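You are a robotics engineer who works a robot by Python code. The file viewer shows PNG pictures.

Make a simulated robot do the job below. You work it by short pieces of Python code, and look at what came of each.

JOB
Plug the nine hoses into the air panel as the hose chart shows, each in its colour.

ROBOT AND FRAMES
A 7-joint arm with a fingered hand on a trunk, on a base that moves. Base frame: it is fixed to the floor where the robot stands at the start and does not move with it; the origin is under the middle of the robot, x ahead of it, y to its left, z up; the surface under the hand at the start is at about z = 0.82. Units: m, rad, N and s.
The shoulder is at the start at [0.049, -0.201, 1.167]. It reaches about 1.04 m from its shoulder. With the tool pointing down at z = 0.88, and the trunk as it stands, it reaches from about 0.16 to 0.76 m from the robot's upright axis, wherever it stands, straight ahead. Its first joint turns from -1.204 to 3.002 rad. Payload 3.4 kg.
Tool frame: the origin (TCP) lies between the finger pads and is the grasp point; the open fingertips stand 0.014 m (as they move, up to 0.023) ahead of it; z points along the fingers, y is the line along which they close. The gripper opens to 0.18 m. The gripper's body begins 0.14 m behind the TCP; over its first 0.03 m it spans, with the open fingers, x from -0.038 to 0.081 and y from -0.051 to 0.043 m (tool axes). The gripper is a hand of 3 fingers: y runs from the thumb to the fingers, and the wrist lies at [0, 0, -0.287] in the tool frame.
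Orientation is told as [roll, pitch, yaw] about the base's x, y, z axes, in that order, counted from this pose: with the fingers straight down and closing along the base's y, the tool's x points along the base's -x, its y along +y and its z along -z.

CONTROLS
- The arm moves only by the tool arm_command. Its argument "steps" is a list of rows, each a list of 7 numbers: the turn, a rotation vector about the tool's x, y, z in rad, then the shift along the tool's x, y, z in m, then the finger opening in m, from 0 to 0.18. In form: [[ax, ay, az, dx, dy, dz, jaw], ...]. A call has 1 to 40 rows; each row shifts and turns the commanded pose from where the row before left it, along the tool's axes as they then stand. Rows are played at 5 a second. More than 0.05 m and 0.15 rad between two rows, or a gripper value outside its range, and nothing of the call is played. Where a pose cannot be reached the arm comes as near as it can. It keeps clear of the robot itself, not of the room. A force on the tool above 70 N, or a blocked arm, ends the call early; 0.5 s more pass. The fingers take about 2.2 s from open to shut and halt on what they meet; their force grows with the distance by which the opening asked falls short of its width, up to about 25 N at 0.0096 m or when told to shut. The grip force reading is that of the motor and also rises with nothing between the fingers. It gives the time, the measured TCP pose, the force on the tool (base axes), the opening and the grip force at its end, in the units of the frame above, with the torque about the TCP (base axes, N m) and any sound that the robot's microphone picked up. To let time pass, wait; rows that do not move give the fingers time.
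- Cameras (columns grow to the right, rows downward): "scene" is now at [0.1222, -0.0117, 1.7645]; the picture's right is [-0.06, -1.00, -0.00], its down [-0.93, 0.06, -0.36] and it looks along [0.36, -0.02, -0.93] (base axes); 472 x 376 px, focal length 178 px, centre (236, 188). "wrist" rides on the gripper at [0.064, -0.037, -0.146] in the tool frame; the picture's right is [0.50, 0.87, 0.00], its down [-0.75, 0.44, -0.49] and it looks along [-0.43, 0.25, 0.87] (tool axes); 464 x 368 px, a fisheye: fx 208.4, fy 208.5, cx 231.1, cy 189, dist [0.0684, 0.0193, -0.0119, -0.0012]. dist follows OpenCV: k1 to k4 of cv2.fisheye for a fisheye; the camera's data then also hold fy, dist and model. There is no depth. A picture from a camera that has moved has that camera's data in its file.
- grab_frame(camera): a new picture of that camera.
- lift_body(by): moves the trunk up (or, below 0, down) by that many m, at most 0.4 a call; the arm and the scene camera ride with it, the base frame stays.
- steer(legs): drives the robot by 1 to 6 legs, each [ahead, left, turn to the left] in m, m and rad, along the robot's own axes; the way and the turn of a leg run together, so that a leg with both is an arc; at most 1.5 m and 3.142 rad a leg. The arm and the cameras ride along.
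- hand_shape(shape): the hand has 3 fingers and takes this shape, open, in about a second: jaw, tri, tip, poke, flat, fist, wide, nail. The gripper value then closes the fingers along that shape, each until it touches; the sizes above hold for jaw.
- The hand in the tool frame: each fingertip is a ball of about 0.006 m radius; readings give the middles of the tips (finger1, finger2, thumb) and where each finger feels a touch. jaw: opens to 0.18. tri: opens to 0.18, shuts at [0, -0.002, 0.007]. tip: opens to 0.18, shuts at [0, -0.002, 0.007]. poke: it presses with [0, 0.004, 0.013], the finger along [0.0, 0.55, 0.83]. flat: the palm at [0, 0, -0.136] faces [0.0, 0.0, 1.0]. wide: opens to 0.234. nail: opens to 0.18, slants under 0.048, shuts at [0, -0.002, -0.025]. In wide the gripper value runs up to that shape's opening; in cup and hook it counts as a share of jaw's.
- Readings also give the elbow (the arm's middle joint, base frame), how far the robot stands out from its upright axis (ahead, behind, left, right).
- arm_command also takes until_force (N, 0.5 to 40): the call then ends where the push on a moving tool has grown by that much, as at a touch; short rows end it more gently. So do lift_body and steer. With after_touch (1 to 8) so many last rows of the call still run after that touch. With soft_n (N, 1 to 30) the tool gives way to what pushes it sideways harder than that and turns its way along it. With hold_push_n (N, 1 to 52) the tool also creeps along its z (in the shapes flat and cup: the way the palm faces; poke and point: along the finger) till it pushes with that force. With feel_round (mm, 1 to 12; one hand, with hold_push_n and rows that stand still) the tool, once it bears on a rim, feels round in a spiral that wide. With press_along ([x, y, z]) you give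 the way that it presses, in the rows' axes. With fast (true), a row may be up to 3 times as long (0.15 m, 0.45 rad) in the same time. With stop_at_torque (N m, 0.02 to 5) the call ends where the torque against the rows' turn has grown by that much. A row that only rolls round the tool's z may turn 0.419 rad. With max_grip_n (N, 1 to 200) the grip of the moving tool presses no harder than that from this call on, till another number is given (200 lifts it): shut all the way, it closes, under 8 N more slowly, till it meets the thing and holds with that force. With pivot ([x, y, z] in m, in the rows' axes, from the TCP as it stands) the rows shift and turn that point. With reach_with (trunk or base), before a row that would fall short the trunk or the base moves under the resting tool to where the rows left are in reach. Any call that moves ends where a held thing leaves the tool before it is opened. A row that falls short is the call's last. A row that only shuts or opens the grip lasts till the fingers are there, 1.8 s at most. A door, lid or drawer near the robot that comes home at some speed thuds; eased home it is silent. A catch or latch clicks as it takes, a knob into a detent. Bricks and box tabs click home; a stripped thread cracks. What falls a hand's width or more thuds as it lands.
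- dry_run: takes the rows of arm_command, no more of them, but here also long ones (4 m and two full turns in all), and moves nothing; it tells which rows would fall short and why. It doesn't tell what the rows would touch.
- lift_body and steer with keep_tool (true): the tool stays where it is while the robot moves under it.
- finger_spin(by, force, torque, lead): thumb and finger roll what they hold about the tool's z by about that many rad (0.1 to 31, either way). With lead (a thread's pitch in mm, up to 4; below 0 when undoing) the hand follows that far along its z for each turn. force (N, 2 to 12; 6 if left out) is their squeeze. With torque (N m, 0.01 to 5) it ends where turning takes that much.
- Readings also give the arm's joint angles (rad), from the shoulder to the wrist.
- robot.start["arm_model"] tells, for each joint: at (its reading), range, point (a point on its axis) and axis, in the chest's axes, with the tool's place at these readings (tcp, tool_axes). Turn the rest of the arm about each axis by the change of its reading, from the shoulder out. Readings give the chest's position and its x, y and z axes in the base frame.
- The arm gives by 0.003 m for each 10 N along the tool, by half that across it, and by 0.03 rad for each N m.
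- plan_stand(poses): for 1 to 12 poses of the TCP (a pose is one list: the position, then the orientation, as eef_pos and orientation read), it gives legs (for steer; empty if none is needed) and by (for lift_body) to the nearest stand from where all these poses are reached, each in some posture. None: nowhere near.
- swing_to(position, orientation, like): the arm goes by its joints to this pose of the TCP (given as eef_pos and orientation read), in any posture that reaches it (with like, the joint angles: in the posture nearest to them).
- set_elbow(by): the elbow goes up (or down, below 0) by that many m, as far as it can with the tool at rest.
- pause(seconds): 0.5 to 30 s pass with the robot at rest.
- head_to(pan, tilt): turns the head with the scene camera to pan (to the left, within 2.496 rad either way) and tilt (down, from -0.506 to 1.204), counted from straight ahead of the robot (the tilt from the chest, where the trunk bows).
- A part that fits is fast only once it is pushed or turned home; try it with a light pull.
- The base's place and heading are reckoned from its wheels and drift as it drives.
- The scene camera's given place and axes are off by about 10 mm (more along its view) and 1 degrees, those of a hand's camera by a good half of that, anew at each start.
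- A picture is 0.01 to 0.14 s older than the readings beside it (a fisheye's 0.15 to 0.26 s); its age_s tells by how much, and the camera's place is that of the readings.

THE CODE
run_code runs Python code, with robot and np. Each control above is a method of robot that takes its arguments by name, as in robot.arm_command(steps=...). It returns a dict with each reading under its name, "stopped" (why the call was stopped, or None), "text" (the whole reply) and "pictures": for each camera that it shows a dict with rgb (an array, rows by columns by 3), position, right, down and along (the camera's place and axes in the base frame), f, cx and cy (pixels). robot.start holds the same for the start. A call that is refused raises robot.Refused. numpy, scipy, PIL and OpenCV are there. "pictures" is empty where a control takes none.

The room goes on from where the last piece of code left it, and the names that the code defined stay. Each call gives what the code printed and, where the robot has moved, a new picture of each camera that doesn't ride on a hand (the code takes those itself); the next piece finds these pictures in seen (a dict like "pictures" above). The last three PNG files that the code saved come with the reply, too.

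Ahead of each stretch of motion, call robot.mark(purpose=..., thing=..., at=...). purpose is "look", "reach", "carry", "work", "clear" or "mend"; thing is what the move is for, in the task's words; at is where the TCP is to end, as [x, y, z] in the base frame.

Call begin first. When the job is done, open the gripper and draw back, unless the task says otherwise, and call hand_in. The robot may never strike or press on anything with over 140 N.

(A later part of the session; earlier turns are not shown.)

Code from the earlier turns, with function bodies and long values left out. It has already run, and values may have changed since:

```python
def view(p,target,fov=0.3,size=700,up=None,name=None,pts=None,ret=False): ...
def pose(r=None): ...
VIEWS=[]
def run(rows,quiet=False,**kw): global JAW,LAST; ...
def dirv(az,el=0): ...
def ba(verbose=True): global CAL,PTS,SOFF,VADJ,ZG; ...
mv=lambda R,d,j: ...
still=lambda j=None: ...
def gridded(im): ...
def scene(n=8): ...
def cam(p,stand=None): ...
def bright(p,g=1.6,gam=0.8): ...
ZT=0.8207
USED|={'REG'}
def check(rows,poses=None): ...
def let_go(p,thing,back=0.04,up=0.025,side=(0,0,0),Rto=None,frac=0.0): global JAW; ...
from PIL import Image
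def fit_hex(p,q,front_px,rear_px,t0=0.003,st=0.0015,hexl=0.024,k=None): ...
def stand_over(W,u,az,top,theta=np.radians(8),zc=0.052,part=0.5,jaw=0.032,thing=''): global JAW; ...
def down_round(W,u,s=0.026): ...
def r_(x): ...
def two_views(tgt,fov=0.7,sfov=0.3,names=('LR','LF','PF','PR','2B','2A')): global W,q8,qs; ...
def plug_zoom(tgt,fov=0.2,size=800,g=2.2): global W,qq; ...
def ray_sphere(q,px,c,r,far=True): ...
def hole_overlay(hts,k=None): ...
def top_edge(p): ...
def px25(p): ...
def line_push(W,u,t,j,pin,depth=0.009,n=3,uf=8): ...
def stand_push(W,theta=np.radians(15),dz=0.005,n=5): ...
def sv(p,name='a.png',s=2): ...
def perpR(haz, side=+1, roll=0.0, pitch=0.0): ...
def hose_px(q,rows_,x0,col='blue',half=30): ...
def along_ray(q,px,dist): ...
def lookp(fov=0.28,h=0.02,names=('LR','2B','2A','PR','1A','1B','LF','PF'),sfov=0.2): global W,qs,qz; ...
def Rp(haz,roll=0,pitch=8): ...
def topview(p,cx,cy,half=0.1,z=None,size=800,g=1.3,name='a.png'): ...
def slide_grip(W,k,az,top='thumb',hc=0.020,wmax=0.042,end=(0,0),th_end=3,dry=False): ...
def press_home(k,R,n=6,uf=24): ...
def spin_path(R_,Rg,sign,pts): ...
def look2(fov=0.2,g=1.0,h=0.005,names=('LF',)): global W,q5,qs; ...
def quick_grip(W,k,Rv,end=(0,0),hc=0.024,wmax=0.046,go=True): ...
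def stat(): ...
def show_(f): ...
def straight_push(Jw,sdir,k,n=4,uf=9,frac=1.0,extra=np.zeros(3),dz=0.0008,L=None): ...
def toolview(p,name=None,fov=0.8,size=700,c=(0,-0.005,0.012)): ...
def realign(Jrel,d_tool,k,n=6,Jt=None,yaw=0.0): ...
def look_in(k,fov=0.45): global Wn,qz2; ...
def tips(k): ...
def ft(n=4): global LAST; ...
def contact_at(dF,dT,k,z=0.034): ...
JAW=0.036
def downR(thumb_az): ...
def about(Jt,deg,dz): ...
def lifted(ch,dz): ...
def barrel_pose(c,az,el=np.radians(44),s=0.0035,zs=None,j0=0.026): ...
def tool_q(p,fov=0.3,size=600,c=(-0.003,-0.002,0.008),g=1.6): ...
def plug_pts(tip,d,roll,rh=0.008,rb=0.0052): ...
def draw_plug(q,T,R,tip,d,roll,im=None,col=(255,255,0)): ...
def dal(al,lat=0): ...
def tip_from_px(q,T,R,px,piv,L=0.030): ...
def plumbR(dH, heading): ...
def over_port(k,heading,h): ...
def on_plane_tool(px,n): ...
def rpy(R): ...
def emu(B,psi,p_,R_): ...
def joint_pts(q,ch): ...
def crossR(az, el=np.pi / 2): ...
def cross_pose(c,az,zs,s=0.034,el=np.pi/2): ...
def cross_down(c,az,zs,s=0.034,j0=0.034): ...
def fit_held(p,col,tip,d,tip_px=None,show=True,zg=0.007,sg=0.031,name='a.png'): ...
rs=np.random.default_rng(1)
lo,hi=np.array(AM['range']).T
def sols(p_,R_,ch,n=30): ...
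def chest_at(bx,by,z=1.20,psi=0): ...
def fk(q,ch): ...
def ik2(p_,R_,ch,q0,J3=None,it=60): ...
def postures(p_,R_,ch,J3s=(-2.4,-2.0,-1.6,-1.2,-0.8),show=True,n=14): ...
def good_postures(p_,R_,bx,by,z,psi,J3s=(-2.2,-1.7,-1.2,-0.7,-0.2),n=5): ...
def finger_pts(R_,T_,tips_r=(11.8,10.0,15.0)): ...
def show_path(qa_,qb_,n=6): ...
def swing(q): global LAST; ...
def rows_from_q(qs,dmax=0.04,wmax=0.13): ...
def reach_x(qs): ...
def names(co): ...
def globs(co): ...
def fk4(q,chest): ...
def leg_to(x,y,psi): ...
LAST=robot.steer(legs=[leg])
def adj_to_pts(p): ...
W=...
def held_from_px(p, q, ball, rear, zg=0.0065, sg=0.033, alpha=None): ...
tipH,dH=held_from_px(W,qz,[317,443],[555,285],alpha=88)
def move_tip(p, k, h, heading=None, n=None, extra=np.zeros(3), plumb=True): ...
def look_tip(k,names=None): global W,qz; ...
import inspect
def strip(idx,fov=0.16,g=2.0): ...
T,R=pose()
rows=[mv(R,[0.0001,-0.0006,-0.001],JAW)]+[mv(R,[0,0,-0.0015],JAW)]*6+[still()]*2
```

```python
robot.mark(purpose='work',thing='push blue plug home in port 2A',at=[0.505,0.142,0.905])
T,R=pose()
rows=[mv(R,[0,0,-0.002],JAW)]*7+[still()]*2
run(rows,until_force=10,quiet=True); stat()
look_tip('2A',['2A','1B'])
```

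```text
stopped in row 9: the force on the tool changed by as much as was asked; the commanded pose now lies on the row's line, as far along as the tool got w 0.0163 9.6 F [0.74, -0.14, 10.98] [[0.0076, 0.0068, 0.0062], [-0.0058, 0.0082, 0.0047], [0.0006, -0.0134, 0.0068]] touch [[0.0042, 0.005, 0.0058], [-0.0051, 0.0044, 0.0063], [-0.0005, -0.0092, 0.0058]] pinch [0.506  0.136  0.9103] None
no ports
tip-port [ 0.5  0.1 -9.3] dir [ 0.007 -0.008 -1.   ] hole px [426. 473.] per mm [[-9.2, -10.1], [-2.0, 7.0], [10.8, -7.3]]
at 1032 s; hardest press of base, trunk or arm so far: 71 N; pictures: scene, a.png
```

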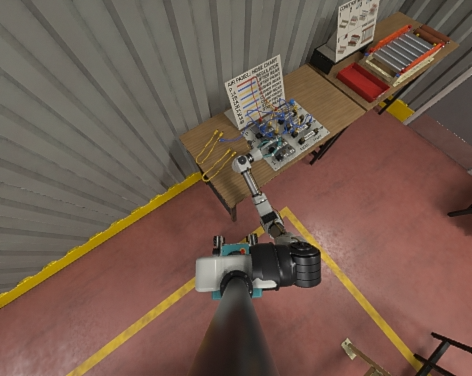

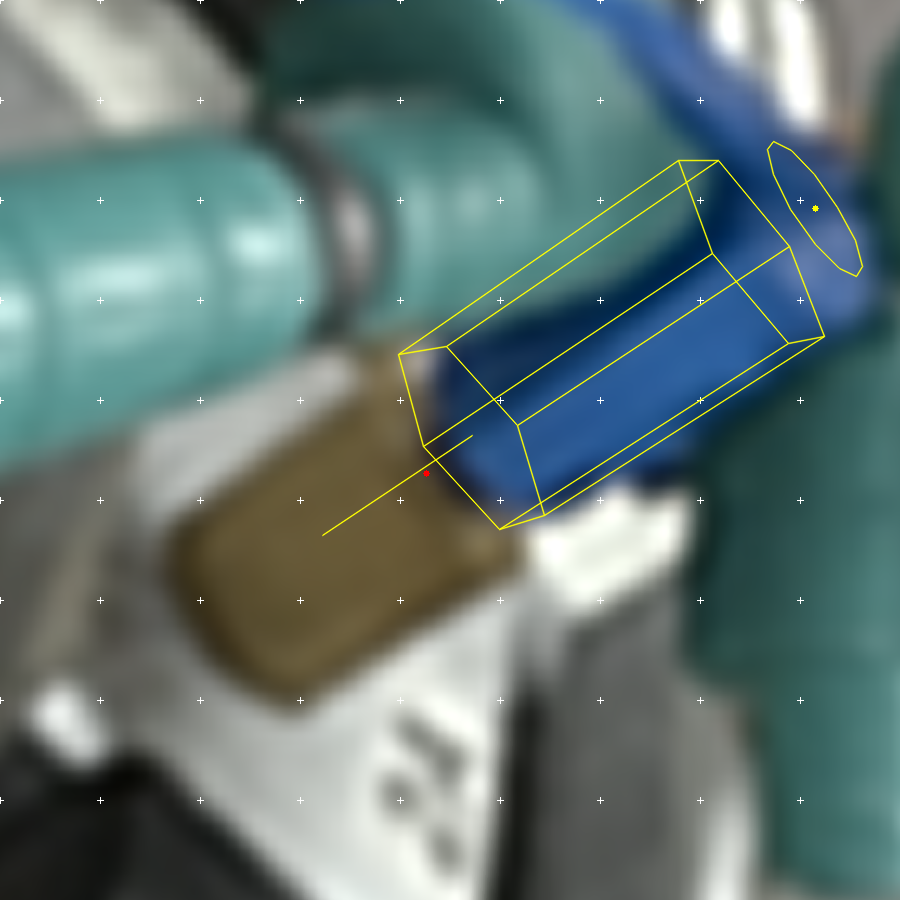

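```python
T,R=pose()
rows=[mv(R,[0,0.0004,-0.0015],JAW)]*2+[mv(R,[0,0,-0.0015],JAW)]*3+[still()]*2
run(rows,until_force=9,quiet=True); stat()
look_tip('2A',['2A','1B'])
```

```text
stopped in row 7: the force on the tool changed by as much as was asked; the commanded pose now lies on the row's line, as far along as the tool got w 0.0163 9.9 F [0.77, 0.08, 13.01] [[0.0076, 0.0068, 0.0062], [-0.0058, 0.0089, 0.0053], [0.0006, -0.0134, 0.0068]] touch [[0.0043, 0.0062, 0.0052], [-0.0036, 0.005, 0.0056], [-0.0017, -0.0102, 0.0056]] pinch [0.5061 0.1355 0.9096] None
no ports
tip-port [  1.7   0.1 -10. ] dir [ 0.015 -0.015 -1.   ] hole px [443. 478.] per mm [[-9.2, -10.1], [-1.8, 7.0], [10.8, -7.4]]
at 1034 s; hardest press of base, trunk or arm so far: 71 N; pictures: scene, a.png
```

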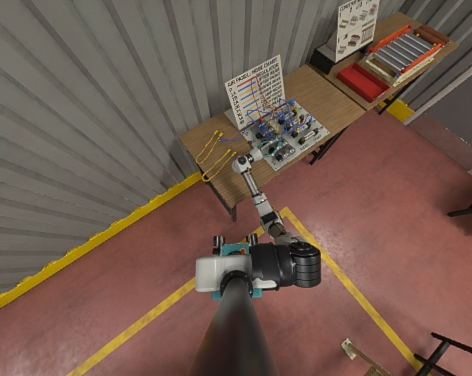

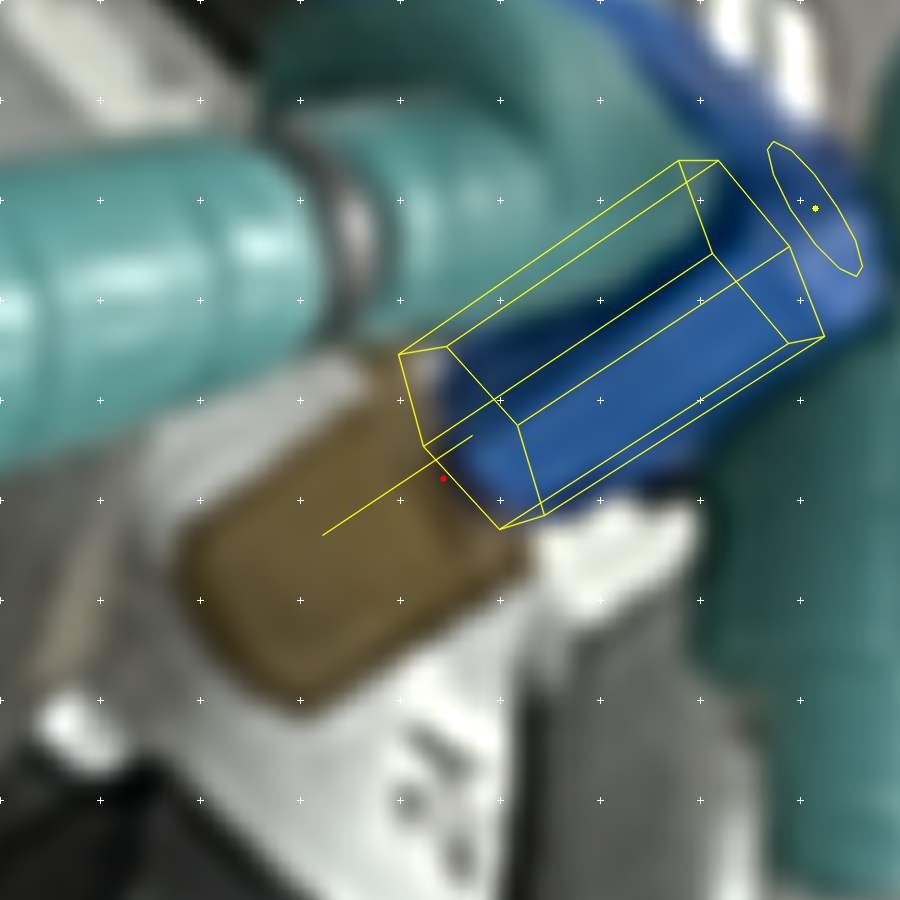

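```python
print(LAST['text'])
T,R=pose()
rows=[mv(R,[0,0,-0.0013],JAW)]*3+[still()]*3
run(rows,quiet=False); stat()
look_tip('2A',['2A','1B'])
```

```text
clock: 1033.9
eef_pos: [0.5056, 0.1418, 0.9116]
orientation: [1.574, 1.182, -3.101]
contact_force: [-2.0, 0.2, 4.4]
mean force: [0.77, 0.08, 13.01]
wrist_torque: [-0.02, -0.02, 0.01]
gripper_width: 0.0163
grasp_force: 9.9
shape: jaw
fingertips: [[0.0076, 0.0068, 0.0062], [-0.0058, 0.0089, 0.0053], [0.0006, -0.0134, 0.0068]]
touch: [[0.0043, 0.0062, 0.0052], [-0.0036, 0.005, 0.0056], [-0.0017, -0.0102, 0.0056]]
joint angles: [0.456, 0.003, -0.396, 1.47, 1.775, 1.436, -0.677]
elbow: [0.1294, 0.4695, 0.9066]
joints allow a turn about the tool's z of: [3.665, -2.793]
trunk travel left (down, up): [-0.353, 0.19]
robot x, y, heading: [0.0342, 0.7461, -0.514]
stands out: [0.729, 0.28, 0.267, 0.311]
chest position: [0.044, 0.7342, 1.2461]
chest axes: [[0.871, -0.4899, -0.0368], [0.4903, 0.8716, 0.0018], [0.0312, -0.0196, 0.9993]]
head pan, tilt: [-0.065, 1.201]
hardest press of base, trunk or arm so far: 71 N
stops so far: 1
stopped in row 7: the force on the tool changed by as much as was asked; the commanded pose now lies on the row's line, as far along as the tool got
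clock: 1035.2
eef_pos: [0.5057, 0.142, 0.9098]
orientation: [1.587, 1.183, -3.087]
contact_force: [-0.2, 0.7, 8.7]
mean force: [-0.48, 0.67, 9.32]
wrist_torque: [-0.05, -0.03, 0.0]
gripper_width: 0.0163
grasp_force: 9.7
fingertips: [[0.0076, 0.0068, 0.0062], [-0.0052, 0.0098, 0.0051], [0.0006, -0.0134, 0.0068]]
touch: [[0.0051, 0.0063, 0.0065], [-0.004, 0.0048, 0.005], [-0.001, -0.0098, 0.0058]]
joint angles: [0.456, 0.003, -0.396, 1.463, 1.77, 1.433, -0.667]
joints allow a turn about the tool's z of: [3.665, -2.443]
hardest press of base, trunk or arm so far: 71 N
stops so far: 1
None w 0.0163 9.7 F [-0.48, 0.67, 9.32] [[0.0076, 0.0068, 0.0062], [-0.0052, 0.0098, 0.0051], [0.0006, -0.0134, 0.0068]] touch [[0.0051, 0.0063, 0.0065], [-0.004, 0.0048, 0.005], [-0.001, -0.0098, 0.0058]] pinch [0.5062 0.1357 0.9079] None
no ports
tip-port [  2.2   0.1 -10.9] dir [ 0.016 -0.021 -1.   ] hole px [457. 476.] per mm [[-9.2, -10.1], [-1.7, 6.9], [10.8, -7.5]]
at 1035 s; hardest press of base, trunk or arm so far: 71 N; pictures: scene, a.png
```

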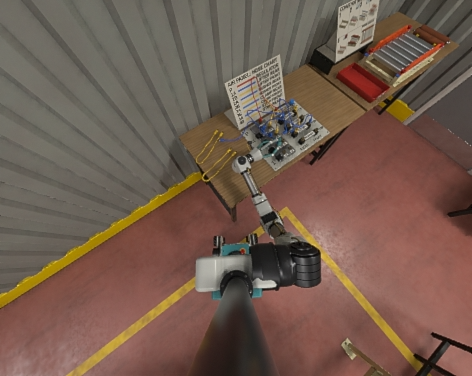

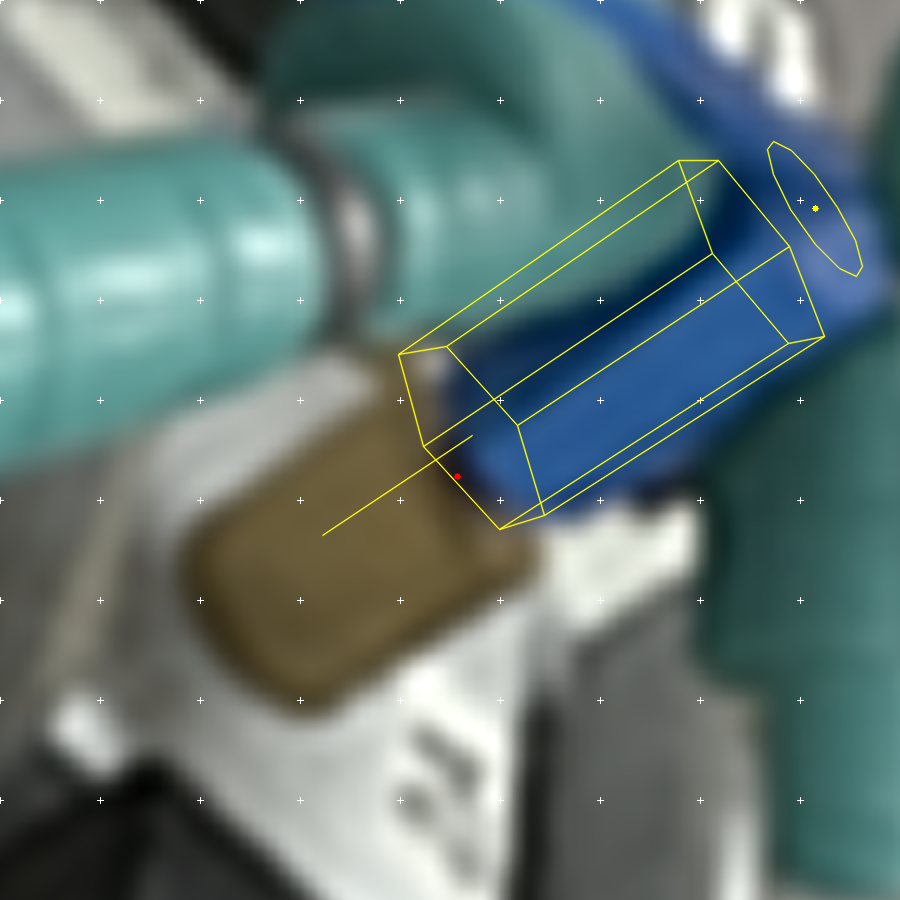

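```python
T,R=pose()
rows=[mv(R,[0,0,-0.0015],JAW)]*4+[still()]*3
run(rows,quiet=True,max_grip_n=14); stat()
look_tip('2A',['2A','1B'])
```

```text
None w 0.0147 11.4 F [0.17, 0.16, 12.74] [[0.0091, 0.0078, 0.0063], [-0.0039, 0.0098, 0.0059], [0.0004, -0.0124, 0.0062]] touch [[0.0042, 0.0068, 0.006], [-0.003, 0.0057, 0.0064], [-0.001, -0.0076, 0.0056]] pinch [0.5072 0.1366 0.9045] snap
no ports
tip-port [  2.5   0.7 -15.4] dir [ 0.019 -0.023 -1.   ] hole px [509. 441.] per mm [[-9.2, -10.2], [-1.4, 6.8], [11.0, -7.7]]
at 1037 s; hardest press of base, trunk or arm so far: 71 N; pictures: scene, a.png
```

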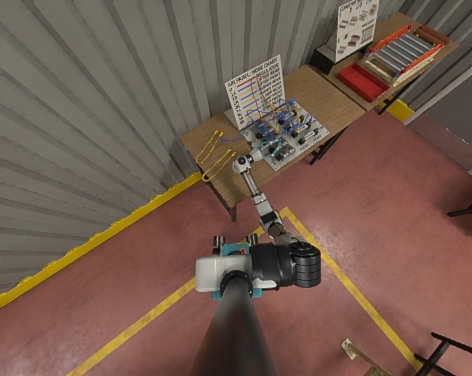

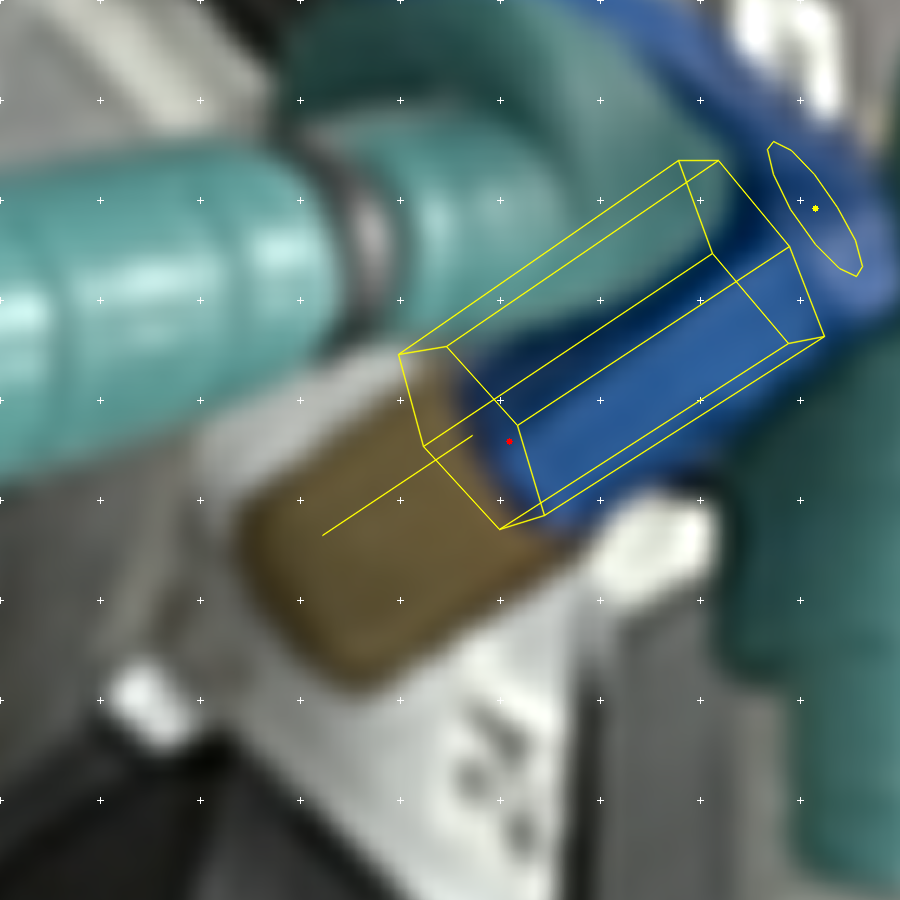

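```python
USED.add('2A')
im=np.asarray(bright(cam(W),1.5)['rgb']).astype(np.uint8); Image.fromarray(im).resize((1392,1104),Image.BICUBIC).save('a.png')
S=scene()
q=view(cam(S),[0.62,0.25,0.85],fov=0.8,size=900,ret=True); Image.fromarray(np.asarray(q['rgb']).astype(np.uint8)).save('b.png')
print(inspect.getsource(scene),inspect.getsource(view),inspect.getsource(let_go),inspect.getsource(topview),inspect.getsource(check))
```

```text
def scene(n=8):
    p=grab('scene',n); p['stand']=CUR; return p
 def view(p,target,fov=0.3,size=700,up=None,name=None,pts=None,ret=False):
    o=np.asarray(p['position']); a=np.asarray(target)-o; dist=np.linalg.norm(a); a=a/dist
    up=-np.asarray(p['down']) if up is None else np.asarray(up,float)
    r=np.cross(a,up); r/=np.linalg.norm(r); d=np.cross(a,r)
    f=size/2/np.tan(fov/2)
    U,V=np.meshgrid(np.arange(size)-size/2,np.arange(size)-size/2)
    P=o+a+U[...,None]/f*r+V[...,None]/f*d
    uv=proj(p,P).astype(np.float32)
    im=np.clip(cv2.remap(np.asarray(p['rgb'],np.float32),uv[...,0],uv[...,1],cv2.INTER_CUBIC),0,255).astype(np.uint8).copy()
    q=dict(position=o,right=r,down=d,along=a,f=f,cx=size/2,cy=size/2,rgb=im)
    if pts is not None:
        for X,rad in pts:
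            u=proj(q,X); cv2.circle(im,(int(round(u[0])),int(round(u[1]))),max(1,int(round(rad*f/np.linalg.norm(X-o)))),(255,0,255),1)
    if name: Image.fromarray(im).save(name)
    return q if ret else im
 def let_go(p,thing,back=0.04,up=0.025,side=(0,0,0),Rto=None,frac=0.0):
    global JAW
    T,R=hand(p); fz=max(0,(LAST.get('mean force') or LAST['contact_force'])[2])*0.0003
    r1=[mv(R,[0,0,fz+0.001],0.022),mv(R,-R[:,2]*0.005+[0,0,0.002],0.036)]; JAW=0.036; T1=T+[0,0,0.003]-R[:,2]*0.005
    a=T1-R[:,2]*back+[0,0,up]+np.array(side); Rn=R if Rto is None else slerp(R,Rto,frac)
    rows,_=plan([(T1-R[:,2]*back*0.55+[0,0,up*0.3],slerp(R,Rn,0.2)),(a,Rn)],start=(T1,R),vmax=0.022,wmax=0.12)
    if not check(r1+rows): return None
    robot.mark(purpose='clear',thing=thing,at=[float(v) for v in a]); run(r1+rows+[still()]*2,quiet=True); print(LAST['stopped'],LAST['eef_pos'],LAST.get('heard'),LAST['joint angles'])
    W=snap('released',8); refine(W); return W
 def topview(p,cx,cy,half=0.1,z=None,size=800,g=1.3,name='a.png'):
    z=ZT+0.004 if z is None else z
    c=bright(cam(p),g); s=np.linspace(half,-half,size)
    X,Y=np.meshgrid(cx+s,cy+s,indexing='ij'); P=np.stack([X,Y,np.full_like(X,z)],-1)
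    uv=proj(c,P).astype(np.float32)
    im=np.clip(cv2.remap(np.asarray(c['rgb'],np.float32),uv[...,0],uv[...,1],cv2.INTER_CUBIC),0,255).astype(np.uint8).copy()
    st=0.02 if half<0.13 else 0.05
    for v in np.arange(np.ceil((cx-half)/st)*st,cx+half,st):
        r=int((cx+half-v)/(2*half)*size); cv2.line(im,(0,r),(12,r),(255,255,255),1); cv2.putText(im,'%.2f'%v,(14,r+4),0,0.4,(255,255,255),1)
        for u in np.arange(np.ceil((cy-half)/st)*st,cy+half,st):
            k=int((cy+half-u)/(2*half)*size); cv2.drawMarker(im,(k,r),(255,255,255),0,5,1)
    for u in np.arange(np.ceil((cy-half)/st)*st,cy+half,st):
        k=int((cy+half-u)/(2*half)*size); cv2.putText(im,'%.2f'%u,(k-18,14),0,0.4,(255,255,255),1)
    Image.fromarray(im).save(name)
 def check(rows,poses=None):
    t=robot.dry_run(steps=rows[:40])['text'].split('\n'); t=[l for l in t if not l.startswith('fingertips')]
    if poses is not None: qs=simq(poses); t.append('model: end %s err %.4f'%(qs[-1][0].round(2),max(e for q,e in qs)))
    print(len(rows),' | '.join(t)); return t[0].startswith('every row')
at 1037 s; hardest press of base, trunk or arm so far: 71 N; pictures: a.png, b.png
```

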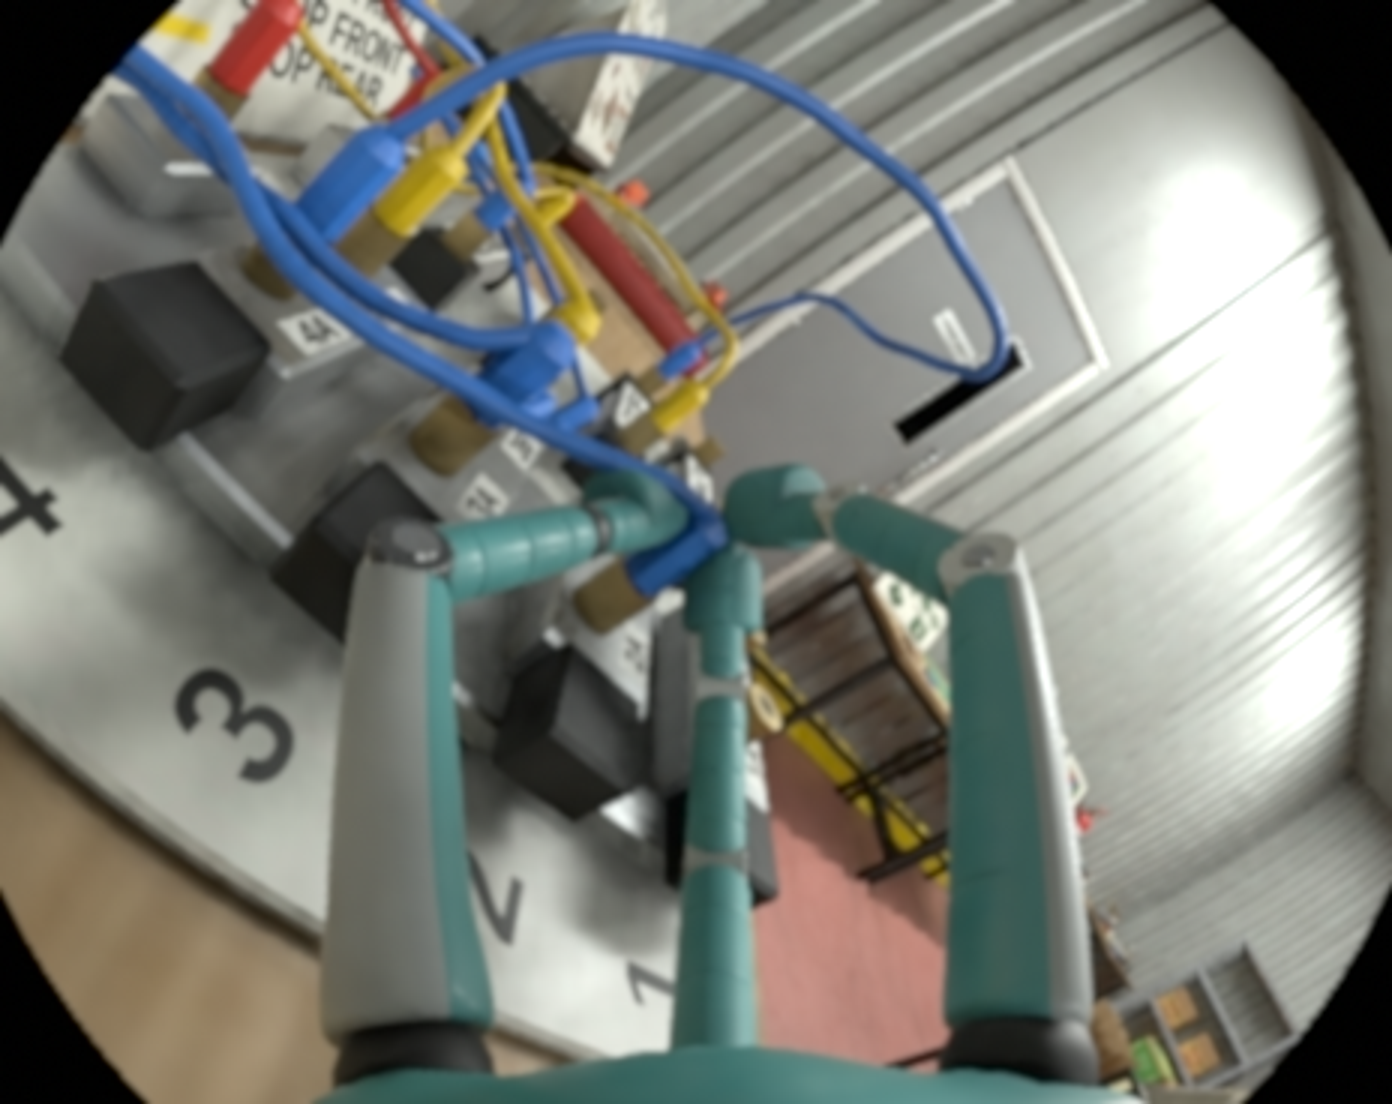

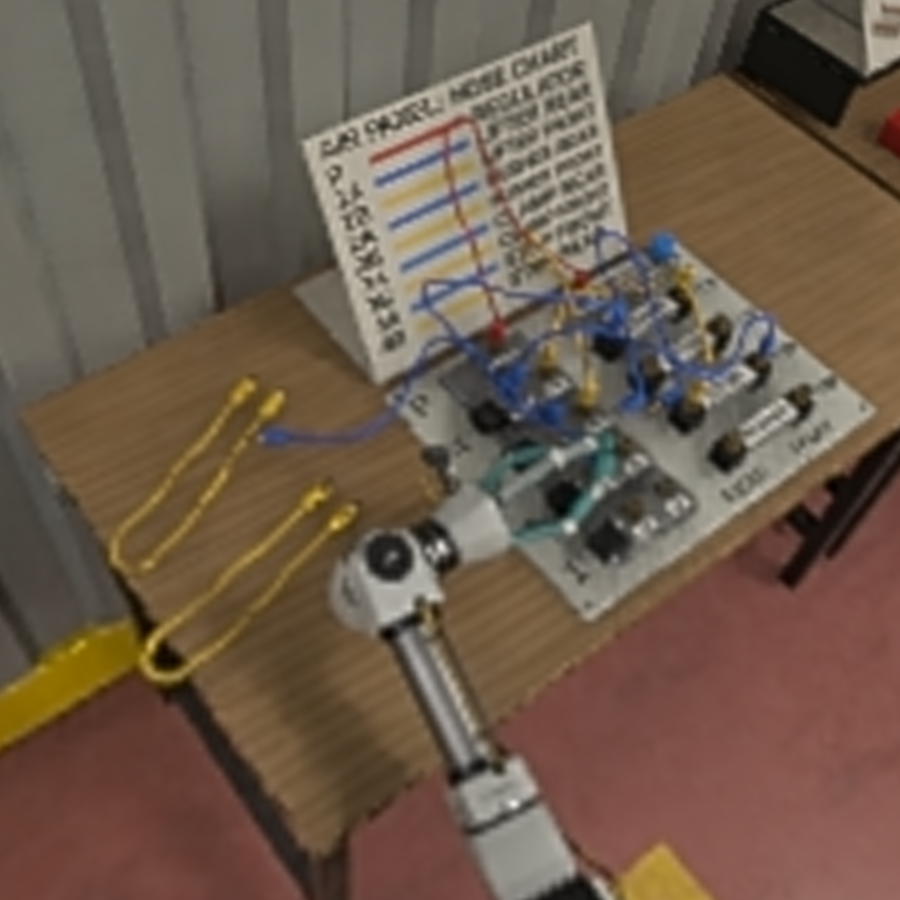

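```python
W=let_go(W,'blue hose plug in 2A',back=0.06,up=0.05)
im=np.asarray(bright(cam(W),1.5)['rgb']).astype(np.uint8); Image.fromarray(im).resize((1392,1104),Image.BICUBIC).save('a.png')
S=scene(16); topview(S,0.72,0.36,half=0.2,name='b.png')
```

```text
8 every row is in reach
None [0.5041, 0.2069, 0.9566] None [0.414, -0.061, -0.461, 1.635, 1.714, 1.527, -0.82]
no ports
at 1039 s; hardest press of base, trunk or arm so far: 71 N; pictures: scene, a.png, b.png
```

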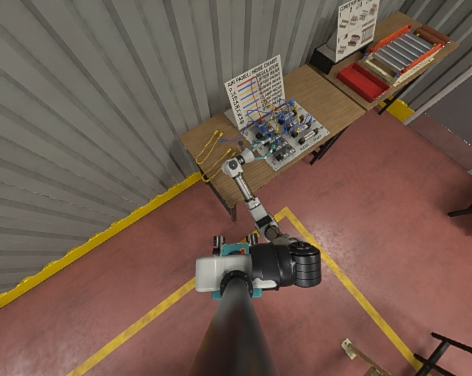

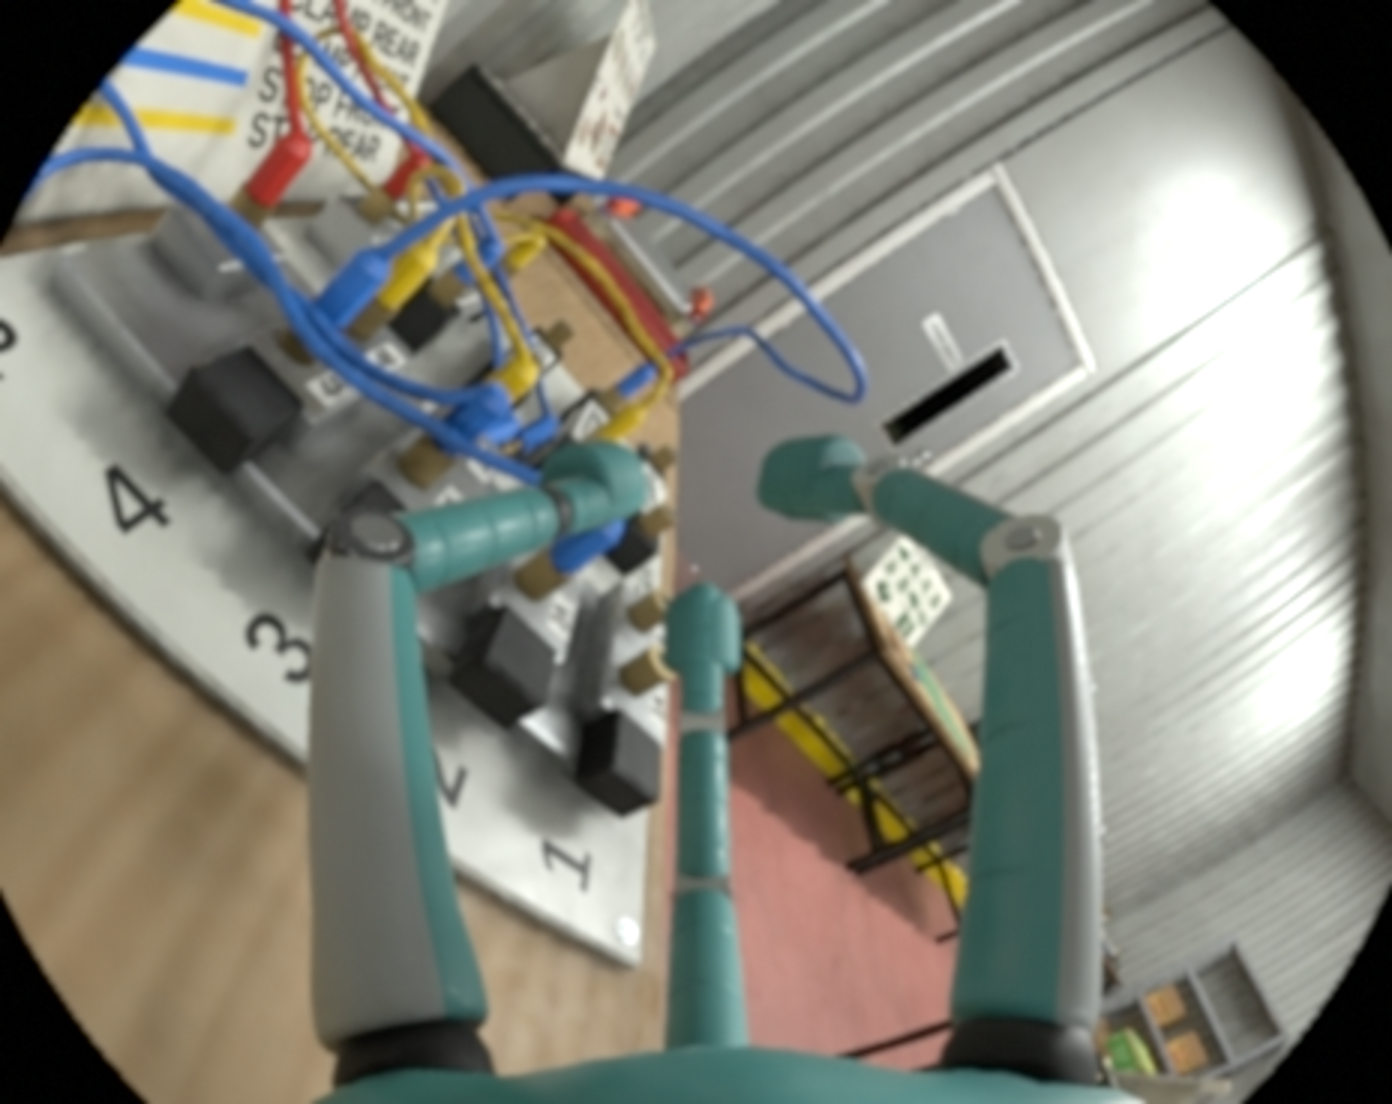

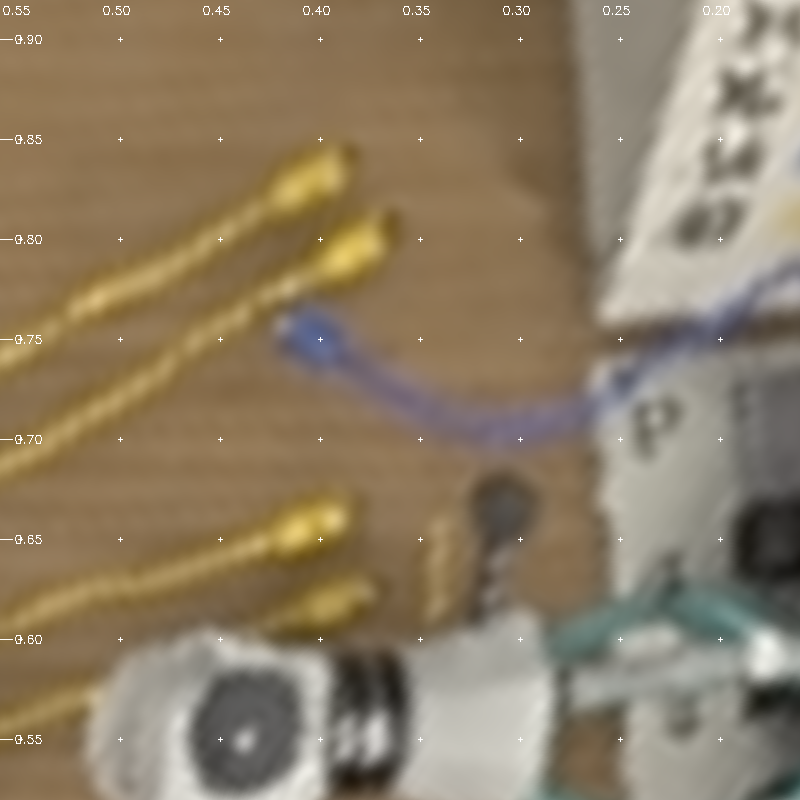

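```python
print(LAST['joint angles'],lo,hi)
Pp,Rp=cross_pose((0.75,0.405),np.radians(58),ZT)
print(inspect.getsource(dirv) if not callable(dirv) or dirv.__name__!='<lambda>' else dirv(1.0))
bx,by,psi=LAST['robot x, y, heading']
print('pick',good_postures(Pp,Rp,bx,by,1.25,psi))
for h in (-35,-20,0):
    P_,R_=over_port('PR',np.radians(h),-0.005)
    print(h,good_postures(P_,R_,bx,by,1.25,psi,J3s=(-1.2,-0.7,-0.2,0.3)))
```

```text
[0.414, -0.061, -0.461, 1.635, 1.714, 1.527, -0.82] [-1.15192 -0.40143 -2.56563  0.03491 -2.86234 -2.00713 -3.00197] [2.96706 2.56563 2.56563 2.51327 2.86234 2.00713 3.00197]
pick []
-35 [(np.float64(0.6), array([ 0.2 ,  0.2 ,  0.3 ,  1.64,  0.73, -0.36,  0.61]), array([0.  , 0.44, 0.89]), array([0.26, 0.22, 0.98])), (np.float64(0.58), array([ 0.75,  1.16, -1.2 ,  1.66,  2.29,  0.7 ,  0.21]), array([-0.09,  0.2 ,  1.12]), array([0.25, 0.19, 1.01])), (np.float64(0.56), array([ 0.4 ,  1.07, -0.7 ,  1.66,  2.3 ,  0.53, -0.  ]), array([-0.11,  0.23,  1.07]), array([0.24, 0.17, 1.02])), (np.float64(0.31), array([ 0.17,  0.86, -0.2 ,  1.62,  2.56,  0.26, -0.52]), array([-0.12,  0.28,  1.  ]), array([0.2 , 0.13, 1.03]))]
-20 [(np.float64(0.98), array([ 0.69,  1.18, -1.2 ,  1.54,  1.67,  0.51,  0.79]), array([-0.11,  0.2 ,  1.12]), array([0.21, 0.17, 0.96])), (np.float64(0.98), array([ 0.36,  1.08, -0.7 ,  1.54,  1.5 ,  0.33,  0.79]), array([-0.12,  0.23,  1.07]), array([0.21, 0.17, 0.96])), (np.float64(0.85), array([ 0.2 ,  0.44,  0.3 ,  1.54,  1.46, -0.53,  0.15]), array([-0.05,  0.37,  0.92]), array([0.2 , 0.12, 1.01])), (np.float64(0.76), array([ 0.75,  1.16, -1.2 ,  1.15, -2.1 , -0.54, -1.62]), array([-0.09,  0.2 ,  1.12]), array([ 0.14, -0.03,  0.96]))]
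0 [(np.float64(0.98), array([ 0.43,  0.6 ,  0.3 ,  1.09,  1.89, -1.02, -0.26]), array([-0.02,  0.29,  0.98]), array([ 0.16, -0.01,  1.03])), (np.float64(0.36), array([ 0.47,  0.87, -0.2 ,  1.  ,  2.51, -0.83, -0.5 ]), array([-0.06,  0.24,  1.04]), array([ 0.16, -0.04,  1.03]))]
at 1039 s; hardest press of base, trunk or arm so far: 71 N; pictures: none, as the robot has not moved
```

```python
def pr(l):
    for m,q,el,fe in l[:5]: print('   ',m,q.tolist(),el.tolist(),fe.tolist())
def all_postures(p_,R_,bx,by,z,psi,J3s=(-1.7,-1.2,-0.7,-0.2,0.3),n=6):
    ch=chest_at(bx,by,z,psi); out=[]
    for J3 in J3s:
        got=[]
        for i in range(n):
            s=lo+(hi-lo)*(0.1+0.8*rs.random(7)); s[0]=rs.uniform(0.2,2.0); s[1]=rs.uniform(-0.1,1.0); s[3]=1.5; s[5]=1.2*(1 if i%2 else -1)
            q,e=ik2(p_,R_,ch,s,J3,it=25)
            if e<1e-3 and not any(np.abs(q-o).max()<0.2 for o in got):
                got.append(q); P,A,_=fk(q,ch); fe=P[5]-A[5]*0.11; m=min((q-lo).min(),(hi-q).min())
                out.append((round(float(m),2),q.round(2),P[3].round(2),fe.round(2)))
    return sorted(out,key=lambda t:-t[0])
for st in [(0.07,0.45,0),(0.10,0.50,0),(0.10,0.55,-0.2)]:
    print(st,'pick'); pr(all_postures(Pp,Rp,st[0],st[1],1.25,st[2]))
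    for h in (-20,0,20):
        P_,R_=over_port('PR',np.radians(h),-0.005); print(' h',h); pr(good_postures(P_,R_,st[0],st[1],1.25,st[2],J3s=(-1.7,-1.2,-0.7,-0.2,0.3)))
```

```text
(0.07, 0.45, 0) pick
    0.65 [1.47, 0.28, -1.7, 0.86, -1.56, 1.36, 1.15] [0.47, 0.18, 1.2] [0.8, 0.31, 1.12]
    0.64 [1.47, 0.32, -1.7, 1.29, 1.49, -1.37, -1.59] [0.47, 0.16, 1.2] [0.65, 0.46, 1.12]
    0.44 [1.27, 0.26, -1.2, 0.88, -1.99, 1.57, 1.12] [0.46, 0.18, 1.14] [0.8, 0.31, 1.12]
    0.34 [1.17, 0.26, -1.2, 1.27, 1.1, -1.67, -1.68] [0.45, 0.18, 1.1] [0.66, 0.47, 1.12]
    0.24 [1.07, 0.16, -0.7, 0.94, -2.46, 1.76, 1.0] [0.44, 0.21, 1.08] [0.79, 0.3, 1.12]
 h -20
 h 0
    0.63 [0.34, 1.67, -1.7, 1.87, -1.54, -1.38, -2.17] [0.09, -0.13, 1.26] [0.16, -0.14, 0.9]
    0.57 [-0.21, 1.68, -1.2, 1.87, -1.51, -1.44, -2.17] [0.11, -0.13, 1.26] [0.16, -0.14, 0.9]
    0.26 [0.37, 1.7, -1.7, 2.26, 1.67, 1.37, 0.6] [0.09, -0.13, 1.27] [0.16, 0.06, 0.98]
    0.26 [-0.18, 1.71, -1.2, 2.26, 1.7, 1.45, 0.61] [0.12, -0.13, 1.27] [0.16, 0.06, 0.98]
    0.26 [-0.75, 1.78, -0.7, 2.25, 1.75, 1.58, 0.63] [0.16, -0.13, 1.28] [0.16, 0.07, 0.98]
 h 20
    0.52 [0.35, 1.73, -1.7, 2.0, 1.26, 1.29, 0.97] [0.09, -0.13, 1.28] [0.14, -0.03, 0.94]
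    0.51 [-0.23, 1.75, -1.2, 2.0, 1.32, 1.39, 0.95] [0.12, -0.13, 1.29] [0.14, -0.03, 0.95]
    0.27 [-0.88, 1.87, -0.7, 2.01, 1.44, 1.59, 0.91] [0.19, -0.12, 1.29] [0.14, -0.03, 0.95]
(0.1, 0.5, 0) pick
    0.66 [1.47, 0.45, -1.7, 1.08, -1.58, 1.35, 1.2] [0.49, 0.17, 1.2] [0.81, 0.31, 1.12]
    0.64 [1.46, 0.48, -1.7, 1.5, 1.46, -1.37, -1.55] [0.48, 0.15, 1.2] [0.65, 0.46, 1.12]
    0.42 [1.23, 0.43, -1.2, 1.1, -1.96, 1.59, 1.16] [0.47, 0.17, 1.13] [0.81, 0.31, 1.12]
    0.33 [1.13, 0.43, -1.2, 1.48, 1.13, -1.68, -1.64] [0.46, 0.17, 1.1] [0.65, 0.47, 1.12]
    0.19 [1.0, 0.31, -0.7, 1.14, -2.39, 1.82, 1.02] [0.45, 0.21, 1.06] [0.79, 0.3, 1.12]
 h -20
    0.17 [0.38, 1.66, -1.7, 2.35, 1.98, 1.61, 0.45] [0.13, -0.08, 1.25] [0.2, 0.15, 0.99]
    0.17 [-0.14, 1.66, -1.2, 2.35, 2.0, 1.66, 0.47] [0.14, -0.08, 1.25] [0.2, 0.15, 0.99]
    0.17 [-0.68, 1.69, -0.7, 2.34, 2.02, 1.72, 0.5] [0.17, -0.08, 1.26] [0.2, 0.15, 0.99]
 h 0
    0.55 [0.26, 1.71, -1.7, 1.76, -1.58, -1.45, -2.03] [0.12, -0.08, 1.27] [0.16, -0.14, 0.92]
    0.47 [-0.32, 1.72, -1.2, 1.76, -1.52, -1.54, -2.02] [0.15, -0.08, 1.27] [0.16, -0.14, 0.92]
    0.36 [0.27, 1.74, -1.7, 2.15, 1.6, 1.45, 0.75] [0.12, -0.08, 1.28] [0.16, 0.07, 0.97]
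    0.36 [-0.3, 1.75, -1.2, 2.15, 1.65, 1.55, 0.76] [0.15, -0.08, 1.29] [0.16, 0.07, 0.96]
    0.23 [-0.92, 1.85, -0.7, 2.15, 1.74, 1.74, 0.78] [0.22, -0.07, 1.28] [0.16, 0.07, 0.96]
 h 20
    0.59 [0.4, 1.71, -1.7, 1.49, -1.99, -1.41, -1.69] [0.12, -0.08, 1.27] [0.21, -0.23, 0.95]
    0.59 [0.25, 1.73, -1.7, 1.86, 1.21, 1.42, 1.08] [0.12, -0.08, 1.28] [0.14, -0.03, 0.93]
    0.48 [-0.34, 1.75, -1.2, 1.87, 1.29, 1.53, 1.05] [0.16, -0.08, 1.29] [0.14, -0.03, 0.93]
(0.1, 0.55, -0.2) pick
    0.64 [1.47, 0.24, -1.7, 0.9, -1.57, 1.36, 1.02] [0.45, 0.22, 1.2] [0.79, 0.3, 1.12]
    0.63 [1.47, 0.28, -1.7, 1.32, 1.48, -1.37, -1.72] [0.44, 0.2, 1.19] [0.66, 0.47, 1.12]
    0.43 [1.26, 0.23, -1.2, 0.92, -2.01, 1.58, 0.98] [0.43, 0.22, 1.13] [0.79, 0.3, 1.12]
    0.32 [1.16, 0.23, -1.2, 1.3, 1.08, -1.68, -1.82] [0.42, 0.23, 1.1] [0.67, 0.48, 1.12]
    0.09 [0.92, -0.0, -0.7, 1.22, 0.56, -1.92, -2.08] [0.4, 0.31, 1.03] [0.69, 0.5, 1.12]
 h -20
    0.28 [0.64, 1.62, -1.7, 2.23, 1.99, 1.27, 0.46] [0.02, -0.03, 1.24] [0.2, 0.15, 0.99]
    0.28 [0.12, 1.62, -1.2, 2.23, 1.99, 1.29, 0.47] [0.03, -0.03, 1.24] [0.2, 0.15, 0.99]
    0.28 [-0.4, 1.64, -0.7, 2.23, 2.01, 1.33, 0.48] [0.04, -0.03, 1.25] [0.2, 0.15, 0.99]
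 h 0
    0.87 [0.62, 1.65, -1.7, 1.63, -1.81, -1.11, -1.86] [0.01, -0.03, 1.25] [0.16, -0.14, 0.93]
    0.85 [0.07, 1.65, -1.2, 1.63, -1.77, -1.16, -1.87] [0.02, -0.03, 1.25] [0.16, -0.14, 0.93]
    0.66 [-0.5, 1.69, -0.7, 1.63, -1.7, -1.23, -1.88] [0.05, -0.03, 1.26] [0.16, -0.14, 0.93]
    0.5 [0.56, 1.67, -1.7, 2.02, 1.5, 1.11, 0.88] [0.01, -0.02, 1.26] [0.16, 0.08, 0.95]
    0.5 [0.02, 1.68, -1.2, 2.02, 1.53, 1.17, 0.88] [0.03, -0.03, 1.27] [0.16, 0.08, 0.95]
 h 20
    0.82 [0.57, 1.61, -1.7, 1.67, 0.99, 1.18, 1.34] [0.02, -0.03, 1.24] [0.14, -0.03, 0.9]
    0.8 [0.04, 1.62, -1.2, 1.67, 1.02, 1.2, 1.33] [0.03, -0.03, 1.24] [0.14, -0.03, 0.9]
    0.65 [-0.5, 1.65, -0.7, 1.68, 1.07, 1.25, 1.3] [0.04, -0.03, 1.25] [0.14, -0.03, 0.91]
    0.33 [-0.82, 1.64, -0.2, 1.34, -2.2, -1.26, -1.46] [0.05, -0.03, 1.24] [0.21, -0.22, 0.98]
at 1039 s; hardest press of base, trunk or arm so far: 71 N; pictures: none, as the robot has not moved
```

```python
topview(S,0.15,0.62,half=0.55,z=0.08,name='a.png',g=1.5)
print(SOFF)
```

```text
{0: array([-0.00135097, -0.00053094, -0.00184612]), 1: array([-0.00254472, -0.00366115,  0.00245274]), 2: array([-0.00221693, -0.00356183,  0.00354551]), 3: array([0., 0., 0.]), 5: array([0., 0., 0.]), 6: array([0., 0., 0.])}
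at 1039 s; hardest press of base, trunk or arm so far: 71 N; pictures: a.png
```

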